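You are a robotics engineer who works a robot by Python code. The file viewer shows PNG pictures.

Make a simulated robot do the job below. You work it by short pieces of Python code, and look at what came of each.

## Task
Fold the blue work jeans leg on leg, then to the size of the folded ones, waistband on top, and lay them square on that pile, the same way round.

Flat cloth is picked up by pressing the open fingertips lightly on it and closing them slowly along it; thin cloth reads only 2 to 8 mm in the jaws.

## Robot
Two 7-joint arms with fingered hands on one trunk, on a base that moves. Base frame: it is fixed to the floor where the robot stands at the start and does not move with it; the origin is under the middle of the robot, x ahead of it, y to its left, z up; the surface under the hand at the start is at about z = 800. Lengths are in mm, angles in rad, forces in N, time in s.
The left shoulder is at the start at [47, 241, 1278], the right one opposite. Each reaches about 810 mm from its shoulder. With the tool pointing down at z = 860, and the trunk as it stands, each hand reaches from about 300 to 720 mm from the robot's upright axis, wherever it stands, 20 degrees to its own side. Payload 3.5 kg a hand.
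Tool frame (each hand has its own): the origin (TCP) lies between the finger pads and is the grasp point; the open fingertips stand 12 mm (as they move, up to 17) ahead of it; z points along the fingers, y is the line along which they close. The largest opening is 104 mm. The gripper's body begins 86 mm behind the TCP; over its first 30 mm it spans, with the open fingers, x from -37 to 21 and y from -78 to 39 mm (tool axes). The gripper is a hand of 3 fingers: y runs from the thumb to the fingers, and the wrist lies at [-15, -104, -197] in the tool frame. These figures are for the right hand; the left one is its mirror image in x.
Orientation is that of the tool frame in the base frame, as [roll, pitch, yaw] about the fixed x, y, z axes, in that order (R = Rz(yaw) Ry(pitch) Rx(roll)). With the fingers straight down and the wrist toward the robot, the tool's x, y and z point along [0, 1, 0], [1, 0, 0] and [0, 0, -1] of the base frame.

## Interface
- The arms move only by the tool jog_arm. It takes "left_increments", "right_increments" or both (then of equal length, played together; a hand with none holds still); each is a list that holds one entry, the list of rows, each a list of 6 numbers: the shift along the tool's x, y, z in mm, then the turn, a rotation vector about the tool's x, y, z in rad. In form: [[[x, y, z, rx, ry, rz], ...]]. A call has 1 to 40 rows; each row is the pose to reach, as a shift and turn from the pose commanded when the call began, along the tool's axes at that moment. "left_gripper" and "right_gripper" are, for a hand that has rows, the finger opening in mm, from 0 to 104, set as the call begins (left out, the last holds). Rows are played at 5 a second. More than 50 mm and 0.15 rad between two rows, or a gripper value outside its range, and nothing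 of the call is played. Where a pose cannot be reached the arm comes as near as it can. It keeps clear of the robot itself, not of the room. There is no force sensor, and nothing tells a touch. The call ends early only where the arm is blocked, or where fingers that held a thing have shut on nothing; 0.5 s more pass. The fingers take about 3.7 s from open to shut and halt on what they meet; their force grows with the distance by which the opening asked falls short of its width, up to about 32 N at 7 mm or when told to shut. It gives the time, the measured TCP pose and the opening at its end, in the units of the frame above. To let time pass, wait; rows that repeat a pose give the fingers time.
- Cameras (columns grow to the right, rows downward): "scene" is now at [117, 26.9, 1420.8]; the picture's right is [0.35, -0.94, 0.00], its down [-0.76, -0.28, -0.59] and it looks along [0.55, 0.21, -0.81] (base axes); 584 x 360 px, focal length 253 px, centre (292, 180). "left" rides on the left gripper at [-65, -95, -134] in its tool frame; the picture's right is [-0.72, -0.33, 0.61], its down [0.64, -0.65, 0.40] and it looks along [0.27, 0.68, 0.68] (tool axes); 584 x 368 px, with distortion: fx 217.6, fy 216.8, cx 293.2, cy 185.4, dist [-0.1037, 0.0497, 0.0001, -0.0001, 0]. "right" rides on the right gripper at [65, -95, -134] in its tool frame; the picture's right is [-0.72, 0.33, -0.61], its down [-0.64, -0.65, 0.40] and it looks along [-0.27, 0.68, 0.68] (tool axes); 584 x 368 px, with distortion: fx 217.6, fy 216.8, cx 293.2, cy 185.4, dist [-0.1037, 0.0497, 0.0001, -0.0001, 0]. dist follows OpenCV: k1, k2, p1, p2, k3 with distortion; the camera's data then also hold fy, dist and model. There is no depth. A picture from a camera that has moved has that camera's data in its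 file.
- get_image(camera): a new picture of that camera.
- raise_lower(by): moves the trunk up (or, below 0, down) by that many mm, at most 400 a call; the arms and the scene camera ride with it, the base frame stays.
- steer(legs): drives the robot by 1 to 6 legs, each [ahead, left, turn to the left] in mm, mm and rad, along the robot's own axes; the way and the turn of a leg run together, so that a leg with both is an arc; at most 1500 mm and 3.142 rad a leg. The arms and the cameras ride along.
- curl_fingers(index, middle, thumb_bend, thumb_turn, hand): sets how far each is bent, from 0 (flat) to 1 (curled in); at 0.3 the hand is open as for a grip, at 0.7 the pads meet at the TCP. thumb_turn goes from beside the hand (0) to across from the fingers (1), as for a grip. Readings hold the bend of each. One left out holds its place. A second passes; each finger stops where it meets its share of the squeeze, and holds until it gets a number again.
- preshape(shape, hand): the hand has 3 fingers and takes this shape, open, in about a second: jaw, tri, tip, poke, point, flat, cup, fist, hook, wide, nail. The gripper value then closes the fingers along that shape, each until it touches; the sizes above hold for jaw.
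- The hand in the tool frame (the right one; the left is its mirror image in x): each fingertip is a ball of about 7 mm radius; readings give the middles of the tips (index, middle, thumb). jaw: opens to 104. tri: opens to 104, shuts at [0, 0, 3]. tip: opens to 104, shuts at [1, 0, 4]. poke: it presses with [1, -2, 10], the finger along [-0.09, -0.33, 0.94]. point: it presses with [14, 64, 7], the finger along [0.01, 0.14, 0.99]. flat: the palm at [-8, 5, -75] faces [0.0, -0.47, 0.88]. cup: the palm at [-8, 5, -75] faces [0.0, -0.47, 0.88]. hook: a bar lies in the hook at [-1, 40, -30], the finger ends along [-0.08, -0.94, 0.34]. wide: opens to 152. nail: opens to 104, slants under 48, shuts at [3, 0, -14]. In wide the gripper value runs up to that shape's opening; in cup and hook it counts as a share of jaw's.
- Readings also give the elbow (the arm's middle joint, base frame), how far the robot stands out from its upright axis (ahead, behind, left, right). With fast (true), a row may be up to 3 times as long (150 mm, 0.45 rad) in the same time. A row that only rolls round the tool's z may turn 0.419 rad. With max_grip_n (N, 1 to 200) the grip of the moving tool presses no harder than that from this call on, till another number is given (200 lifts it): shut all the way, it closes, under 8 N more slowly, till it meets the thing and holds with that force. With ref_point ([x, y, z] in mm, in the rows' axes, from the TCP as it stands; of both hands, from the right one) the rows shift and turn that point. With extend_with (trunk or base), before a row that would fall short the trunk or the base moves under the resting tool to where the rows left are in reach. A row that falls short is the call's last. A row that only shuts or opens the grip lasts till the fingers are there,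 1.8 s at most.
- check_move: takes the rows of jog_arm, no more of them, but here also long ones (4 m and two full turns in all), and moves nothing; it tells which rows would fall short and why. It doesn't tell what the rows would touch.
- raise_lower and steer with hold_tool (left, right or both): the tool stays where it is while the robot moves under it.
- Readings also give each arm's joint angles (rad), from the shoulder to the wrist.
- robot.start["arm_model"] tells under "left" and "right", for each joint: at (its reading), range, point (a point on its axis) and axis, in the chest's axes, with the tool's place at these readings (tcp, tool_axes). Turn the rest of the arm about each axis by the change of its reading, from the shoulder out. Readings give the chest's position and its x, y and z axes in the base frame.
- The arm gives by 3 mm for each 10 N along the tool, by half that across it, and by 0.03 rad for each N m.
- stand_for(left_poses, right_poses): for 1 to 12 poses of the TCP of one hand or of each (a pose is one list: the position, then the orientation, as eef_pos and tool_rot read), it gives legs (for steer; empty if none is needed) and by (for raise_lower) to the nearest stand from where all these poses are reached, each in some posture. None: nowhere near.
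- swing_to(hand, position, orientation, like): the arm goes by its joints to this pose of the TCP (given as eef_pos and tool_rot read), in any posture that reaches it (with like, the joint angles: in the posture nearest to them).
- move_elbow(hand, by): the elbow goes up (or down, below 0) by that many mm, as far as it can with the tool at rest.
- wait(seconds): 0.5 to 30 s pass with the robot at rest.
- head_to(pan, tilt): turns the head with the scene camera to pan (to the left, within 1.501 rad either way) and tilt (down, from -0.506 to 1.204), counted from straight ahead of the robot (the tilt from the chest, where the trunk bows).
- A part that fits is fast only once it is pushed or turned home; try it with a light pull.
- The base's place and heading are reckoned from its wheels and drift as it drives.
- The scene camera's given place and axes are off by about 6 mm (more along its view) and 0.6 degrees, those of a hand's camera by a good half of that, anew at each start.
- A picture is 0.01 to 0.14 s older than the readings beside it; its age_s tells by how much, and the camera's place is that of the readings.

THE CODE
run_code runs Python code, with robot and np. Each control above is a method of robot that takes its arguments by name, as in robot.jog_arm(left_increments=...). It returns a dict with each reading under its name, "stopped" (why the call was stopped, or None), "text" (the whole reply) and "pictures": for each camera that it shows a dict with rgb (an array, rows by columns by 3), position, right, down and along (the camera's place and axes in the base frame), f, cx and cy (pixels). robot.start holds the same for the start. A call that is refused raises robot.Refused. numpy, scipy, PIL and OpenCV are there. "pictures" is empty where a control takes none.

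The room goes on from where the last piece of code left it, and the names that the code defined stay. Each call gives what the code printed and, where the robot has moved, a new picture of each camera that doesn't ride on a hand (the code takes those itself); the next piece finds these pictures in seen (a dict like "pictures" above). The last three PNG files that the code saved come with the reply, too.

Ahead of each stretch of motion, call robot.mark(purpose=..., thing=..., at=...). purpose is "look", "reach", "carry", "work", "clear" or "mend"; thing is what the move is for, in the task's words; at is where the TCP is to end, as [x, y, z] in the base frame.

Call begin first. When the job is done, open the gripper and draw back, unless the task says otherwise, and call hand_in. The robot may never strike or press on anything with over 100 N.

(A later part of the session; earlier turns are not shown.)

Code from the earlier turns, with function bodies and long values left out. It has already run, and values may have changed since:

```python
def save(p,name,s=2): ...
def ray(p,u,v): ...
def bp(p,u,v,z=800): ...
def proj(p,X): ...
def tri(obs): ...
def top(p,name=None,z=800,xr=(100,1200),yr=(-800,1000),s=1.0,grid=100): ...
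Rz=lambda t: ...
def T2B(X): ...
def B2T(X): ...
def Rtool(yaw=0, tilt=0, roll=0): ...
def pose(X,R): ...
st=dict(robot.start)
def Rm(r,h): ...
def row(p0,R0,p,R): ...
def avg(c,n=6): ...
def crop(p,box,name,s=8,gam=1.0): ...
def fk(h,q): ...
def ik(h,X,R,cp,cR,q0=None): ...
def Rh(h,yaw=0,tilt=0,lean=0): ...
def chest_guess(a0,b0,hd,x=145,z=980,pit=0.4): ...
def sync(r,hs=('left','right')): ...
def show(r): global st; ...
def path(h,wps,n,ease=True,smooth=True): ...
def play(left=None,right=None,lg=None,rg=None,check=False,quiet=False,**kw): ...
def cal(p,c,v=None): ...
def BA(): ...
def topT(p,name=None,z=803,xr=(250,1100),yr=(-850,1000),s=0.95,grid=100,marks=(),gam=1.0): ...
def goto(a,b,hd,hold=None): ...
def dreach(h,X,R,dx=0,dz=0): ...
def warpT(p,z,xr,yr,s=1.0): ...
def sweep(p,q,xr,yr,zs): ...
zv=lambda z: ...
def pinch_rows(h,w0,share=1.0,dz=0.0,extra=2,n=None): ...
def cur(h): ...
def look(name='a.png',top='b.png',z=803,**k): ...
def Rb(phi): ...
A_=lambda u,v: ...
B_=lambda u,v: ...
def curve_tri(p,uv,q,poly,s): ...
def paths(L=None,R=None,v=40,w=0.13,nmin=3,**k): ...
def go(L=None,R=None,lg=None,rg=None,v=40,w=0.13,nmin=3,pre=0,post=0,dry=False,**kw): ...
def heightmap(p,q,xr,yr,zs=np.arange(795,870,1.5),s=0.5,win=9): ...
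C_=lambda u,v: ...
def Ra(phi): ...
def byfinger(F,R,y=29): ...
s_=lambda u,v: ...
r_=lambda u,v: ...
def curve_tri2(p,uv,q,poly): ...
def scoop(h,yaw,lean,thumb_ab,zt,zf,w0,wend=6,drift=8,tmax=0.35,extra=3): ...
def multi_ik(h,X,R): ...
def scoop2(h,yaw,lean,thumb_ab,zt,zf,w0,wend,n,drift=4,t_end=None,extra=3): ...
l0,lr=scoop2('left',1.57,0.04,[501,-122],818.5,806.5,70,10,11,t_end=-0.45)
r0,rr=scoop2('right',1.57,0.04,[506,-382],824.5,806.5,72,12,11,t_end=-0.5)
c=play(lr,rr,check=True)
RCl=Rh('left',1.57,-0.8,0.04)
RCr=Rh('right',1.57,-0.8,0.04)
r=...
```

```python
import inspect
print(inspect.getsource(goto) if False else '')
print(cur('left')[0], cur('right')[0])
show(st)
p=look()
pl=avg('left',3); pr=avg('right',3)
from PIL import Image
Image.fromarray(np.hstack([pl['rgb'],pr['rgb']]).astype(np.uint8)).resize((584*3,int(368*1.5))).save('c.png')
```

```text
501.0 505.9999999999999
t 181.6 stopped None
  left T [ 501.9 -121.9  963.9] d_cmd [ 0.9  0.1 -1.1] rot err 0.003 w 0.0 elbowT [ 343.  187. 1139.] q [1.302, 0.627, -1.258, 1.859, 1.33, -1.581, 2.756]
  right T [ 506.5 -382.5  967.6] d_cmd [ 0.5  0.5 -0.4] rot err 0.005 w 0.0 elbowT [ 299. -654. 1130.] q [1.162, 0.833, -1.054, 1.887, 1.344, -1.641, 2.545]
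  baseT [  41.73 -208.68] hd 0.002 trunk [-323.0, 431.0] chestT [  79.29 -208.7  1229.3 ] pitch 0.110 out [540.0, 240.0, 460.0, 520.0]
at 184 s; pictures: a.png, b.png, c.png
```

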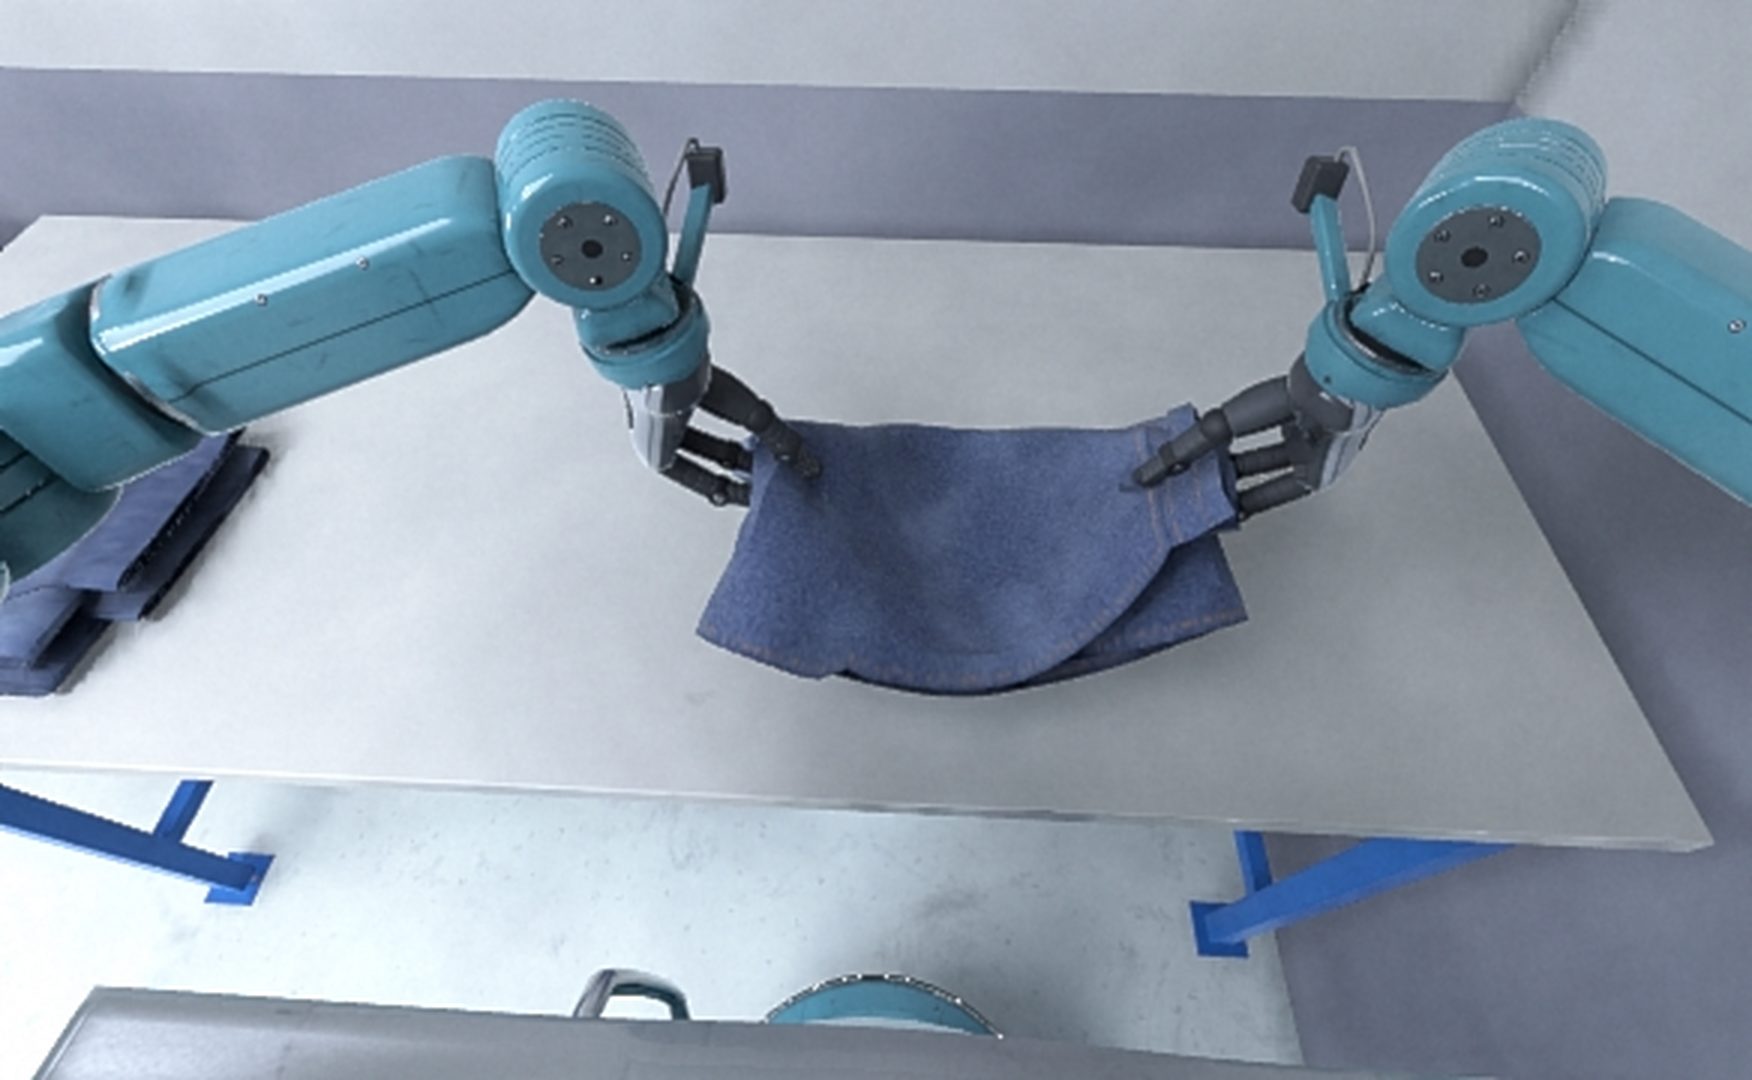

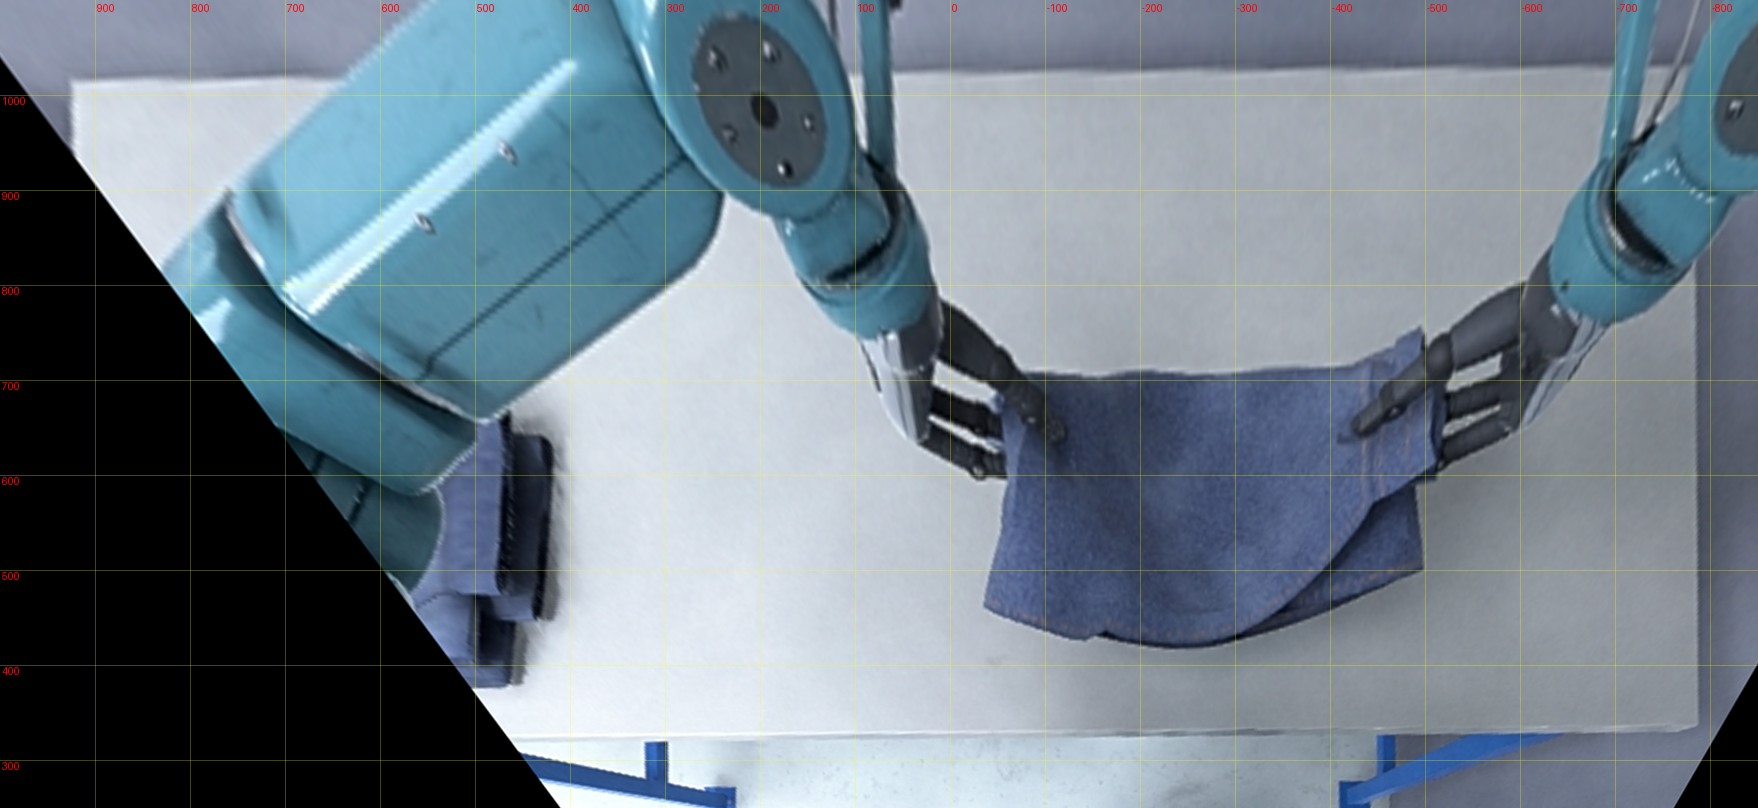

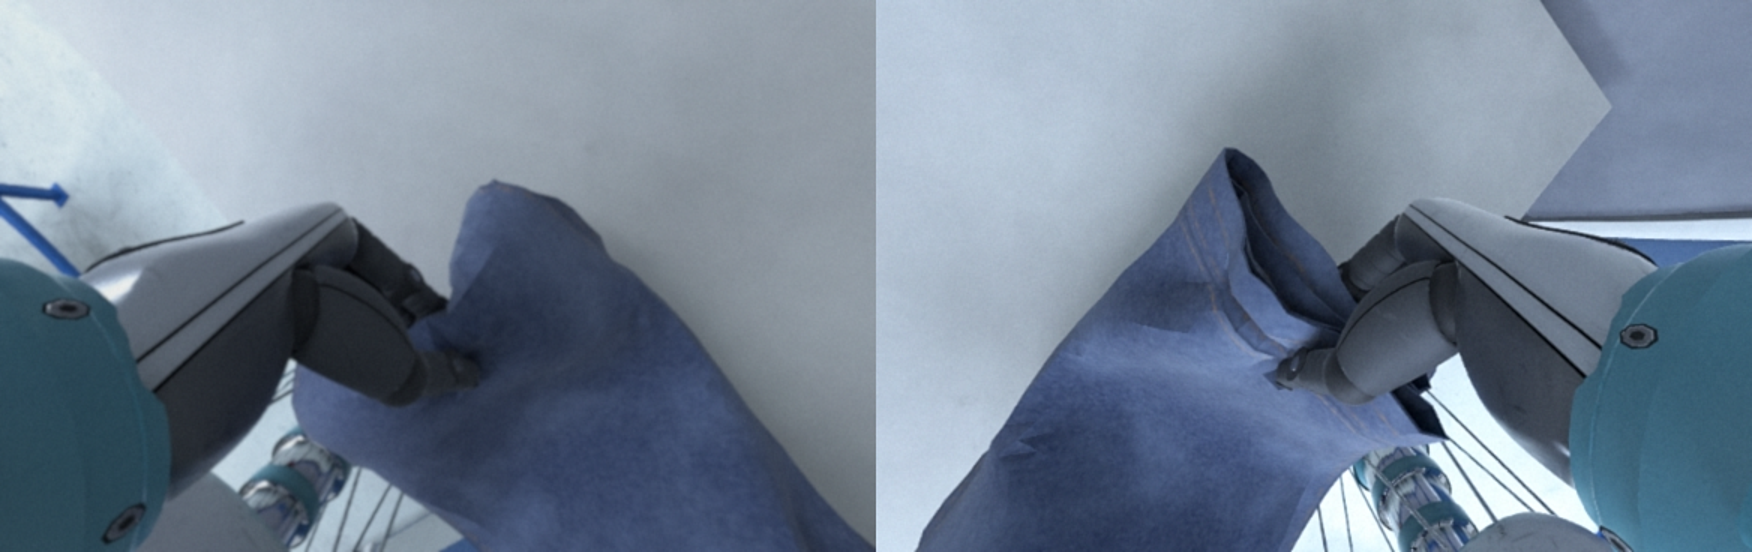

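```python
import inspect
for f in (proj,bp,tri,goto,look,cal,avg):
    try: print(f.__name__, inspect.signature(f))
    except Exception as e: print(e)
print(type(p), p.keys() if hasattr(p,'keys') else None)
ps=p
print(B2T(np.array(ps['position'])))
X=bp(ps,960/3,430/3,880); print(X)
print(proj(pl,X))
```

```text
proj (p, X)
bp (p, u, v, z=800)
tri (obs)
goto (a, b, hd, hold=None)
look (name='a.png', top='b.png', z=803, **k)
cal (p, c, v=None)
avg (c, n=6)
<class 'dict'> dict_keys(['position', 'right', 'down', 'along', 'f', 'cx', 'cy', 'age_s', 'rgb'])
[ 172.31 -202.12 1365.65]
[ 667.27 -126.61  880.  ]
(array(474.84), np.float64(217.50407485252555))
at 184 s; pictures: none, as the robot has not moved
```

```python
from PIL import ImageDraw
print(ps['position'], robot.get_image(camera='scene')['pictures']['scene']['position'])
ims=[]
for pp,c in ((pl,'left'),(pr,'right')):
    im=Image.fromarray(pp['rgb'].astype(np.uint8)).resize((876,552)); d=ImageDraw.Draw(im)
    for z,col in ((840,'red'),(860,'orange'),(880,'yellow'),(900,'lime'),(920,'cyan')):
        for (u,v) in ((900,425),(960,430),(1030,430)):
            X=bp(ps,u/3,v/3,z); uu,vv=proj(pp,X)
            d.ellipse([uu*1.5-3,vv*1.5-3,uu*1.5+3,vv*1.5+3],outline=col)
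    ims.append(np.array(im))
Image.fromarray(np.hstack(ims)).save('c.png')
```

```text
[ 207.05 -166.36 1365.65] [ 211.7 -167.9 1369.2]
at 184 s; pictures: c.png
```

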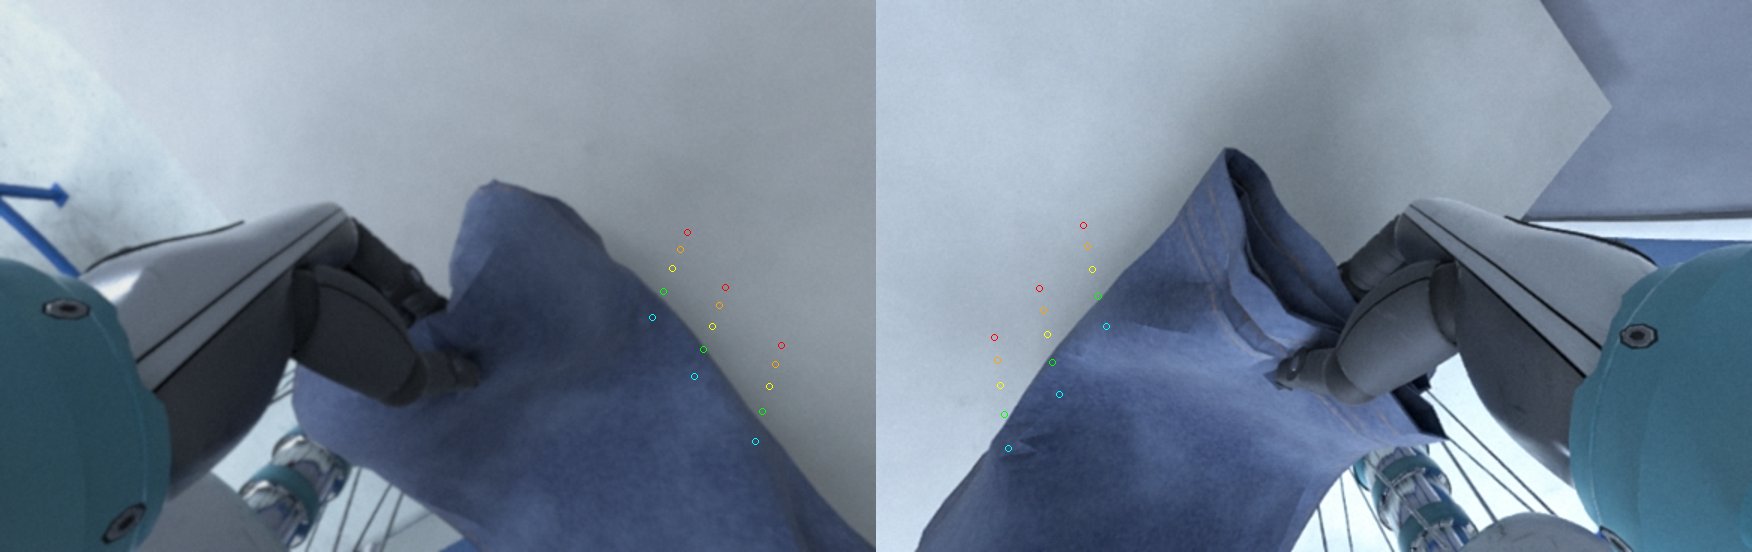

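```python
robot.mark(purpose='carry',thing='folded blue work jeans',at=[float(x) for x in T2B(np.array([500,707,965.]))])
r=goto(40,620,0)
p=look()
pl=avg('left',3); pr=avg('right',3)
Image.fromarray(np.hstack([pl['rgb'],pr['rgb']]).astype(np.uint8)).resize((584*3,int(368*1.5))).save('c.png')
```

```text
t 188.3 stopped None
  left T [502.9 698.2 964.2] d_cmd [  1.9 820.2  -0.8] rot err 0.026 w 0.0 elbowT [ 351. 1012. 1139.] q [1.3, 0.627, -1.258, 1.861, 1.332, -1.581, 2.758]
  right T [501.4 437.6 967.6] d_cmd [ -4.6 820.6  -0.4] rot err 0.025 w 0.0 elbowT [ 288.  171. 1130.] q [1.162, 0.834, -1.054, 1.89, 1.344, -1.641, 2.546]
  baseT [ 40.14 622.47] hd -0.019 trunk [-323.0, 431.0] chestT [  78.85  621.52 1229.3 ] pitch 0.110 out [540.0, 240.0, 460.0, 520.0]
at 189 s; pictures: scene, a.png, b.png, c.png
```

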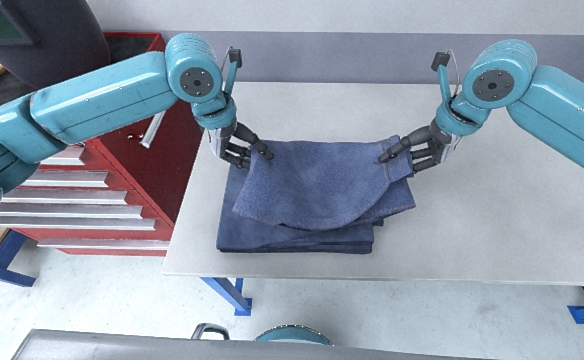

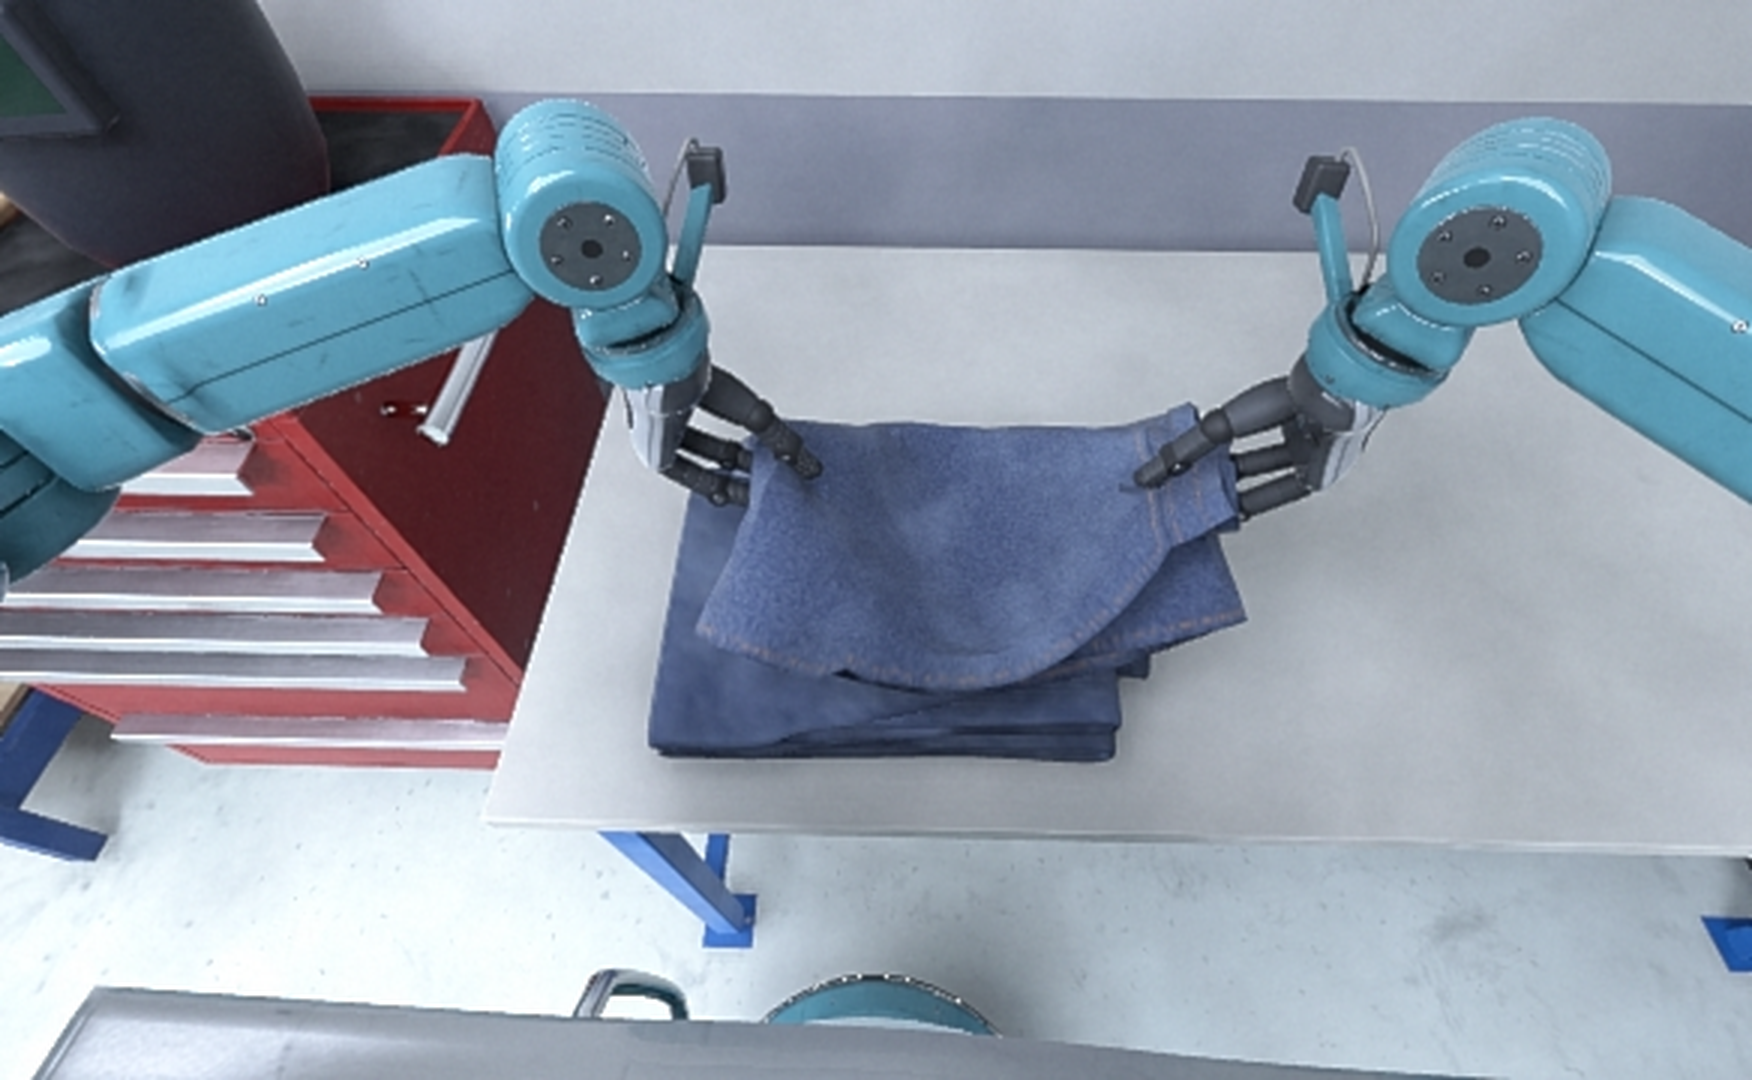

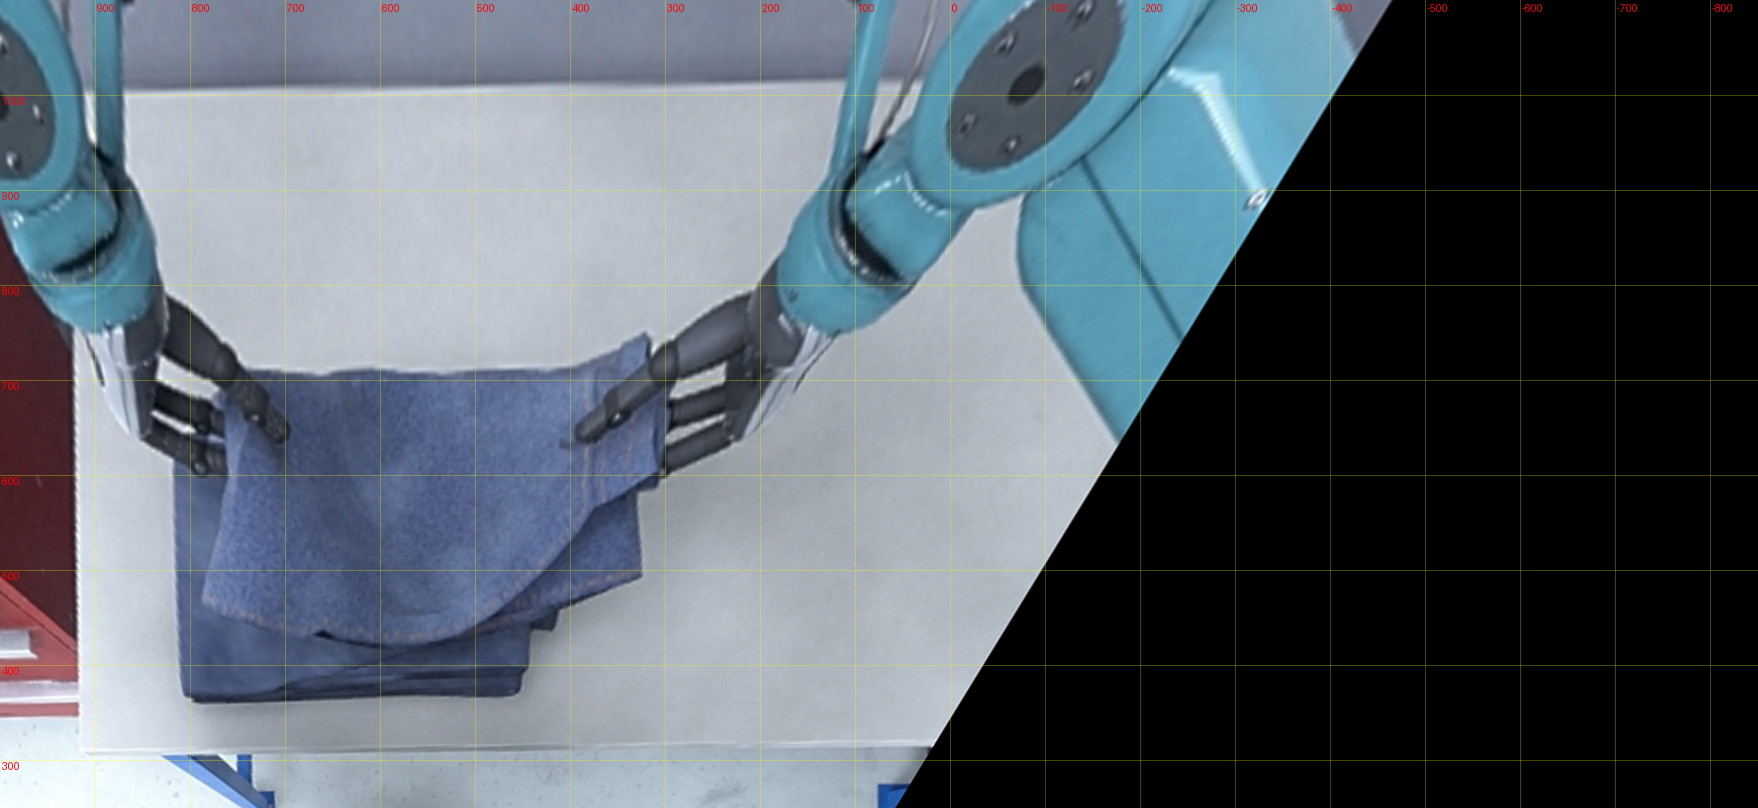

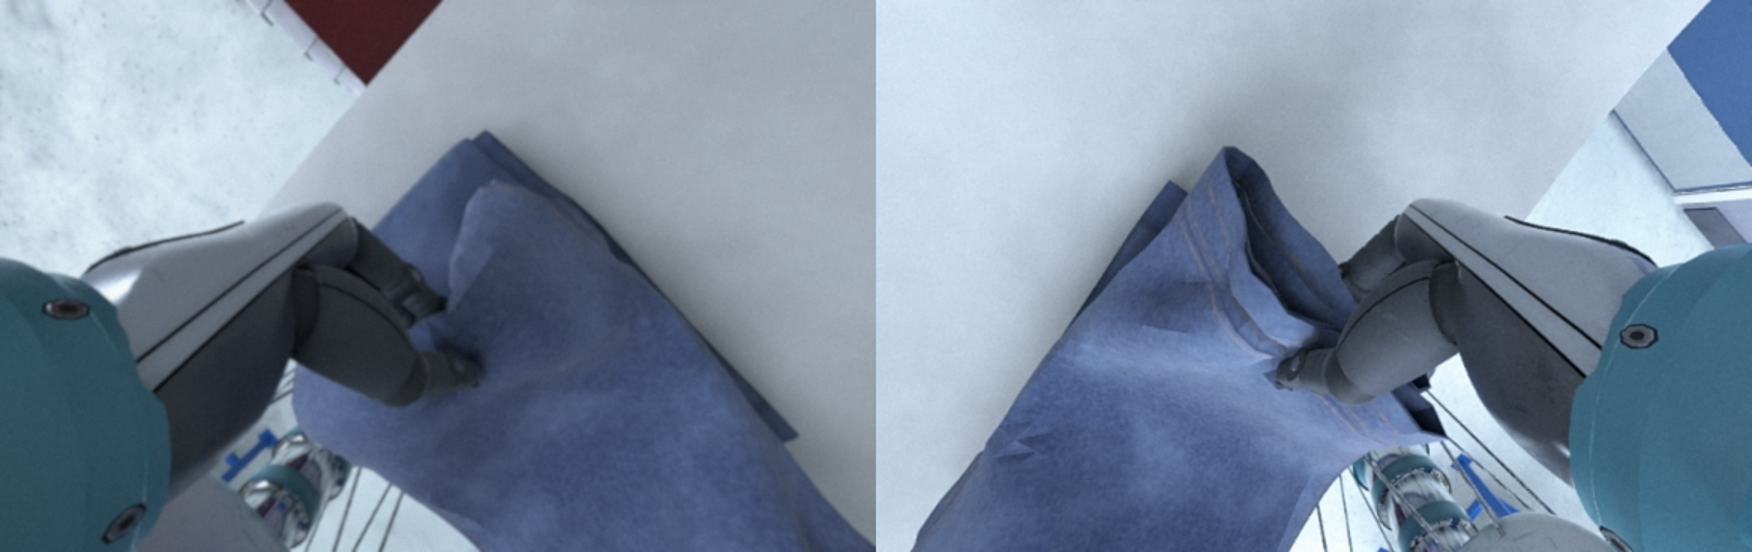

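```python
ps=p
f=lambda X: np.round(B2T(np.array(X)),1)
o=tri([(pl,797/1.5,436/1.5),(pr,294/1.5,181/1.5)]); print('far right',o if not isinstance(o,tuple) else (f(o[0]),o[1:]))
try: print(f(o))
except Exception as e: pass
for z in (830,838,845):
    print(z,'farleft top',f(bp(pl,468/1.5,139/1.5,z)),'farright L',f(bp(pl,797/1.5,436/1.5,z)),'farright R',f(bp(pr,294/1.5,181/1.5,z)))
    print('   nearleft',f(bp(ps,650/3,745/3,z)),'nearright fold',f(bp(ps,1120/3,722/3,z)),'wb near',f(bp(ps,1150/3,655/3,z)),'left edge',f(bp(ps,690/3,500/3,z)))
print('lower far left',f(bp(pl,487/1.5,131/1.5,815)), 'lower near right',f(bp(ps,1113/3,757/3,808)),'lower nearleft',f(bp(ps,662/3,754/3,808)),'lower wb',f(bp(ps,1146/3,677/3,818)))
crop(ps,(190,120,440,280),'a.png',7,0.7)
crop(pl,(230,60,584,340),'b.png',4,0.7)
crop(pr,(60,60,400,340),'c.png',4,0.7)
```

```text
far right (array([635.4, 424.6, 839.3]), ([array([ 2.2, -0.4]), array([1.4, 1.1])],))
830 farleft top [592.8 801.4 830. ] farright L [635.5 415.4 830. ] farright R [639.9 425.2 830. ]
   nearleft [359.7 797.4 830. ] nearright fold [388.7 454.3 830. ] wb near [444.3 422.7 830. ] left edge [584.5 807.6 830. ]
838 farleft top [592.  799.4 838. ] farright L [633.6 423.8 838. ] farright R [637.8 424.6 838. ]
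   nearleft [356.9 794.9 838. ] nearright fold [385.4 456.9 838. ] wb near [440.2 425.8 838. ] left edge [578.3 804.9 838. ]
845 farleft top [591.3 797.7 845. ] farright L [631.9 431.2 845. ] farright R [635.9 424.2 845. ]
   nearleft [354.5 792.7 845. ] nearright fold [382.6 459.2 845. ] wb near [436.7 428.5 845. ] left edge [572.9 802.5 845. ]
lower far left [611.4 798.2 815. ] lower near right [369.9 456.6 808. ] lower nearleft [360.9 794.  808. ] lower wb [431.2 424.6 818. ]
at 189 s; pictures: a.png, b.png, c.png
```

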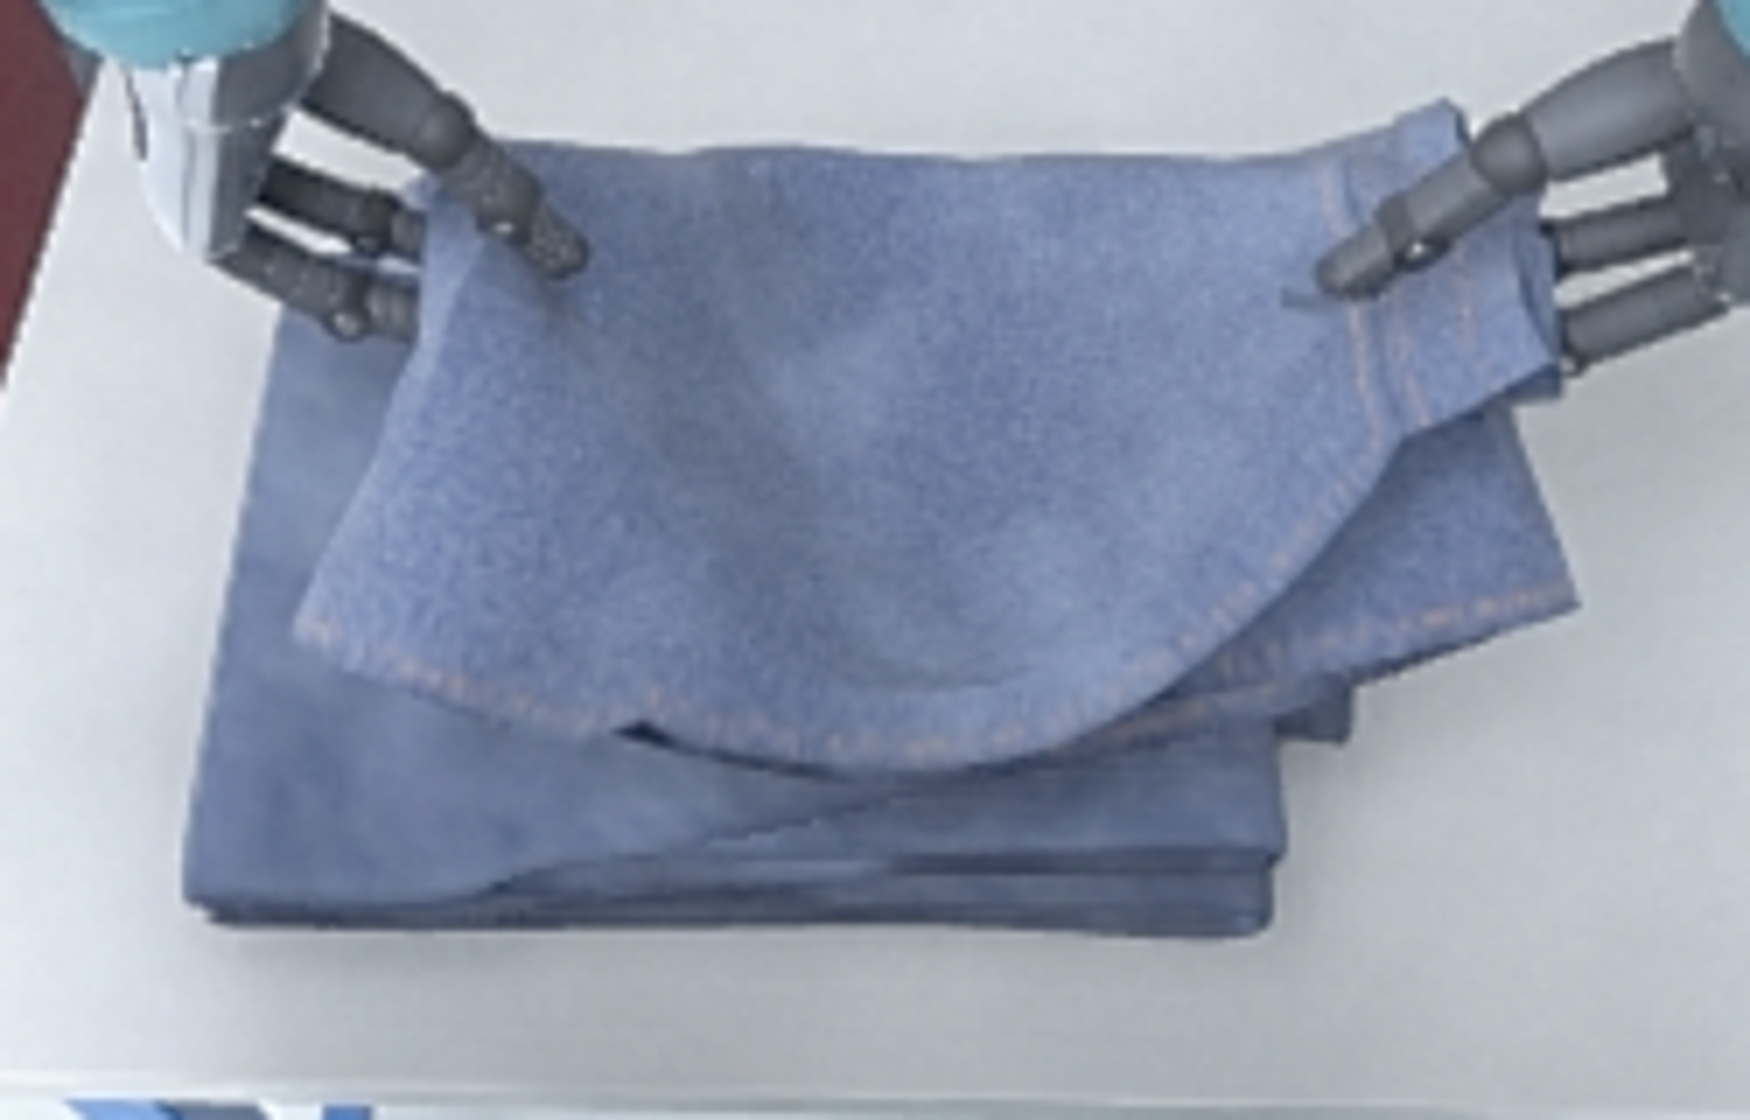

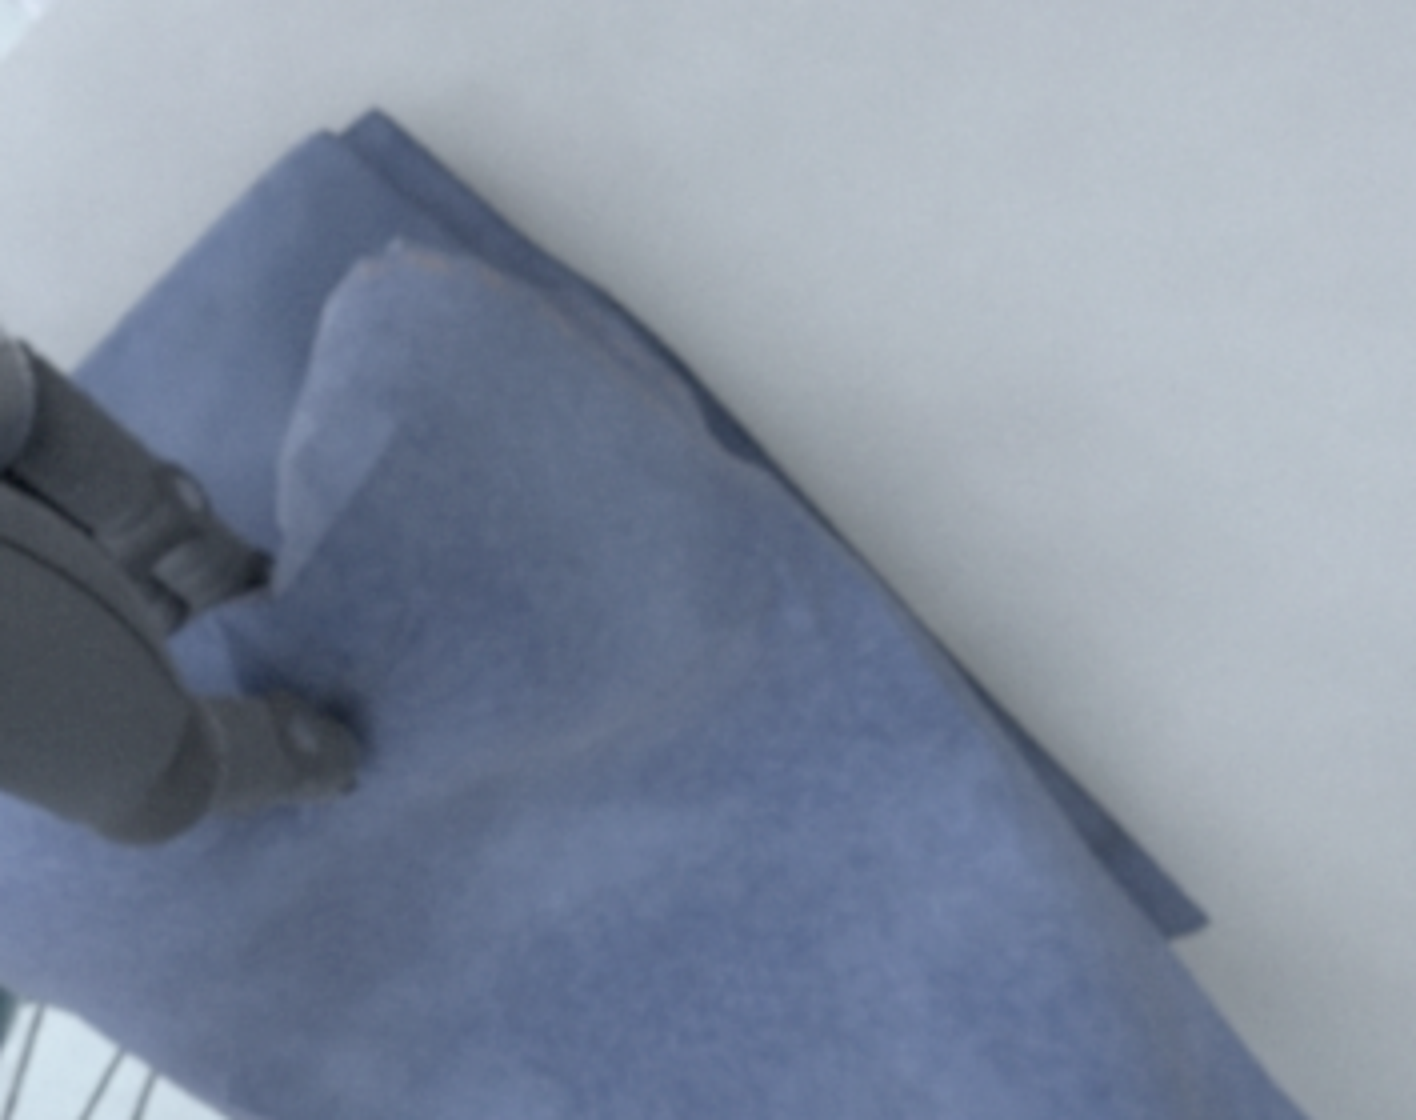

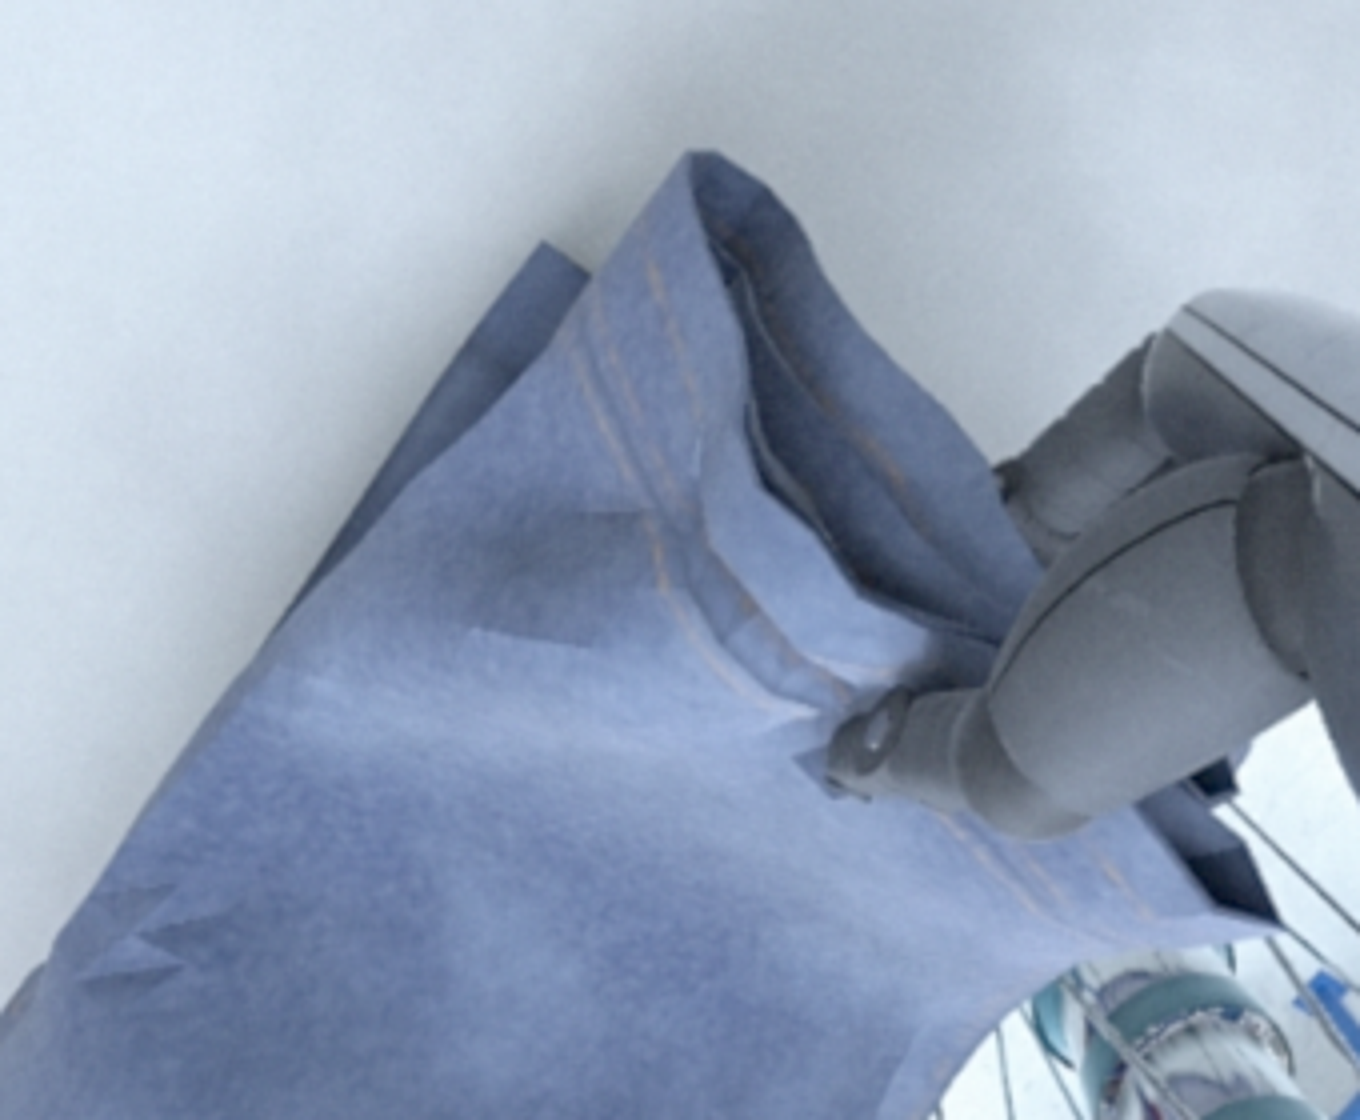

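```python
print(cur('left')[0],cur('right')[0])
robot.mark(purpose='carry',thing='folded blue work jeans',at=[float(x) for x in T2B(np.array([496,755,860.]))])
L=[([498,728,962],Rh('left',1.57,-0.8,0.04)),([496,742,950],Rh('left',1.57,-0.83,0.04)),([496,744,936],Rh('left',1.57,-0.86,0.04))]
R=[([501,466,964],Rh('right',1.57,-0.8,0.04)),([501,476,952],Rh('right',1.57,-0.83,0.04)),([501,474,938],Rh('right',1.57,-0.86,0.04))]
r=go(L,R,None,None,v=18)
p=look()
pl=avg('left',3); pr=avg('right',3)
Image.fromarray(np.hstack([pl['rgb'],pr['rgb']]).astype(np.uint8)).resize((584*3,int(368*1.5))).save('c.png')
topT(p,'b.png',838,(300,750),(300,950),2.5,50)
```

```text
502.85415429878503 501.4196648237142
t 190.3 stopped None
  left T [496.  744.9 935.7] d_cmd [-0.   0.9 -0.3] rot err 0.007 w 0.0 elbowT [ 314. 1056. 1127.] q [1.187, 0.801, -1.229, 1.922, 1.316, -1.456, 2.669]
  right T [501.2 474.3 937.7] d_cmd [ 0.2  0.3 -0.3] rot err 0.002 w 0.0 elbowT [ 293.  188. 1108.] q [1.094, 0.763, -1.075, 1.855, 1.292, -1.553, 2.541]
  baseT [ 40.12 622.88] hd -0.019 trunk [-323.0, 431.0] chestT [  78.56  622.69 1229.4 ] pitch 0.110 out [540.0, 240.0, 510.0, 500.0]
at 191 s; pictures: scene, a.png, c.png, b.png
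```

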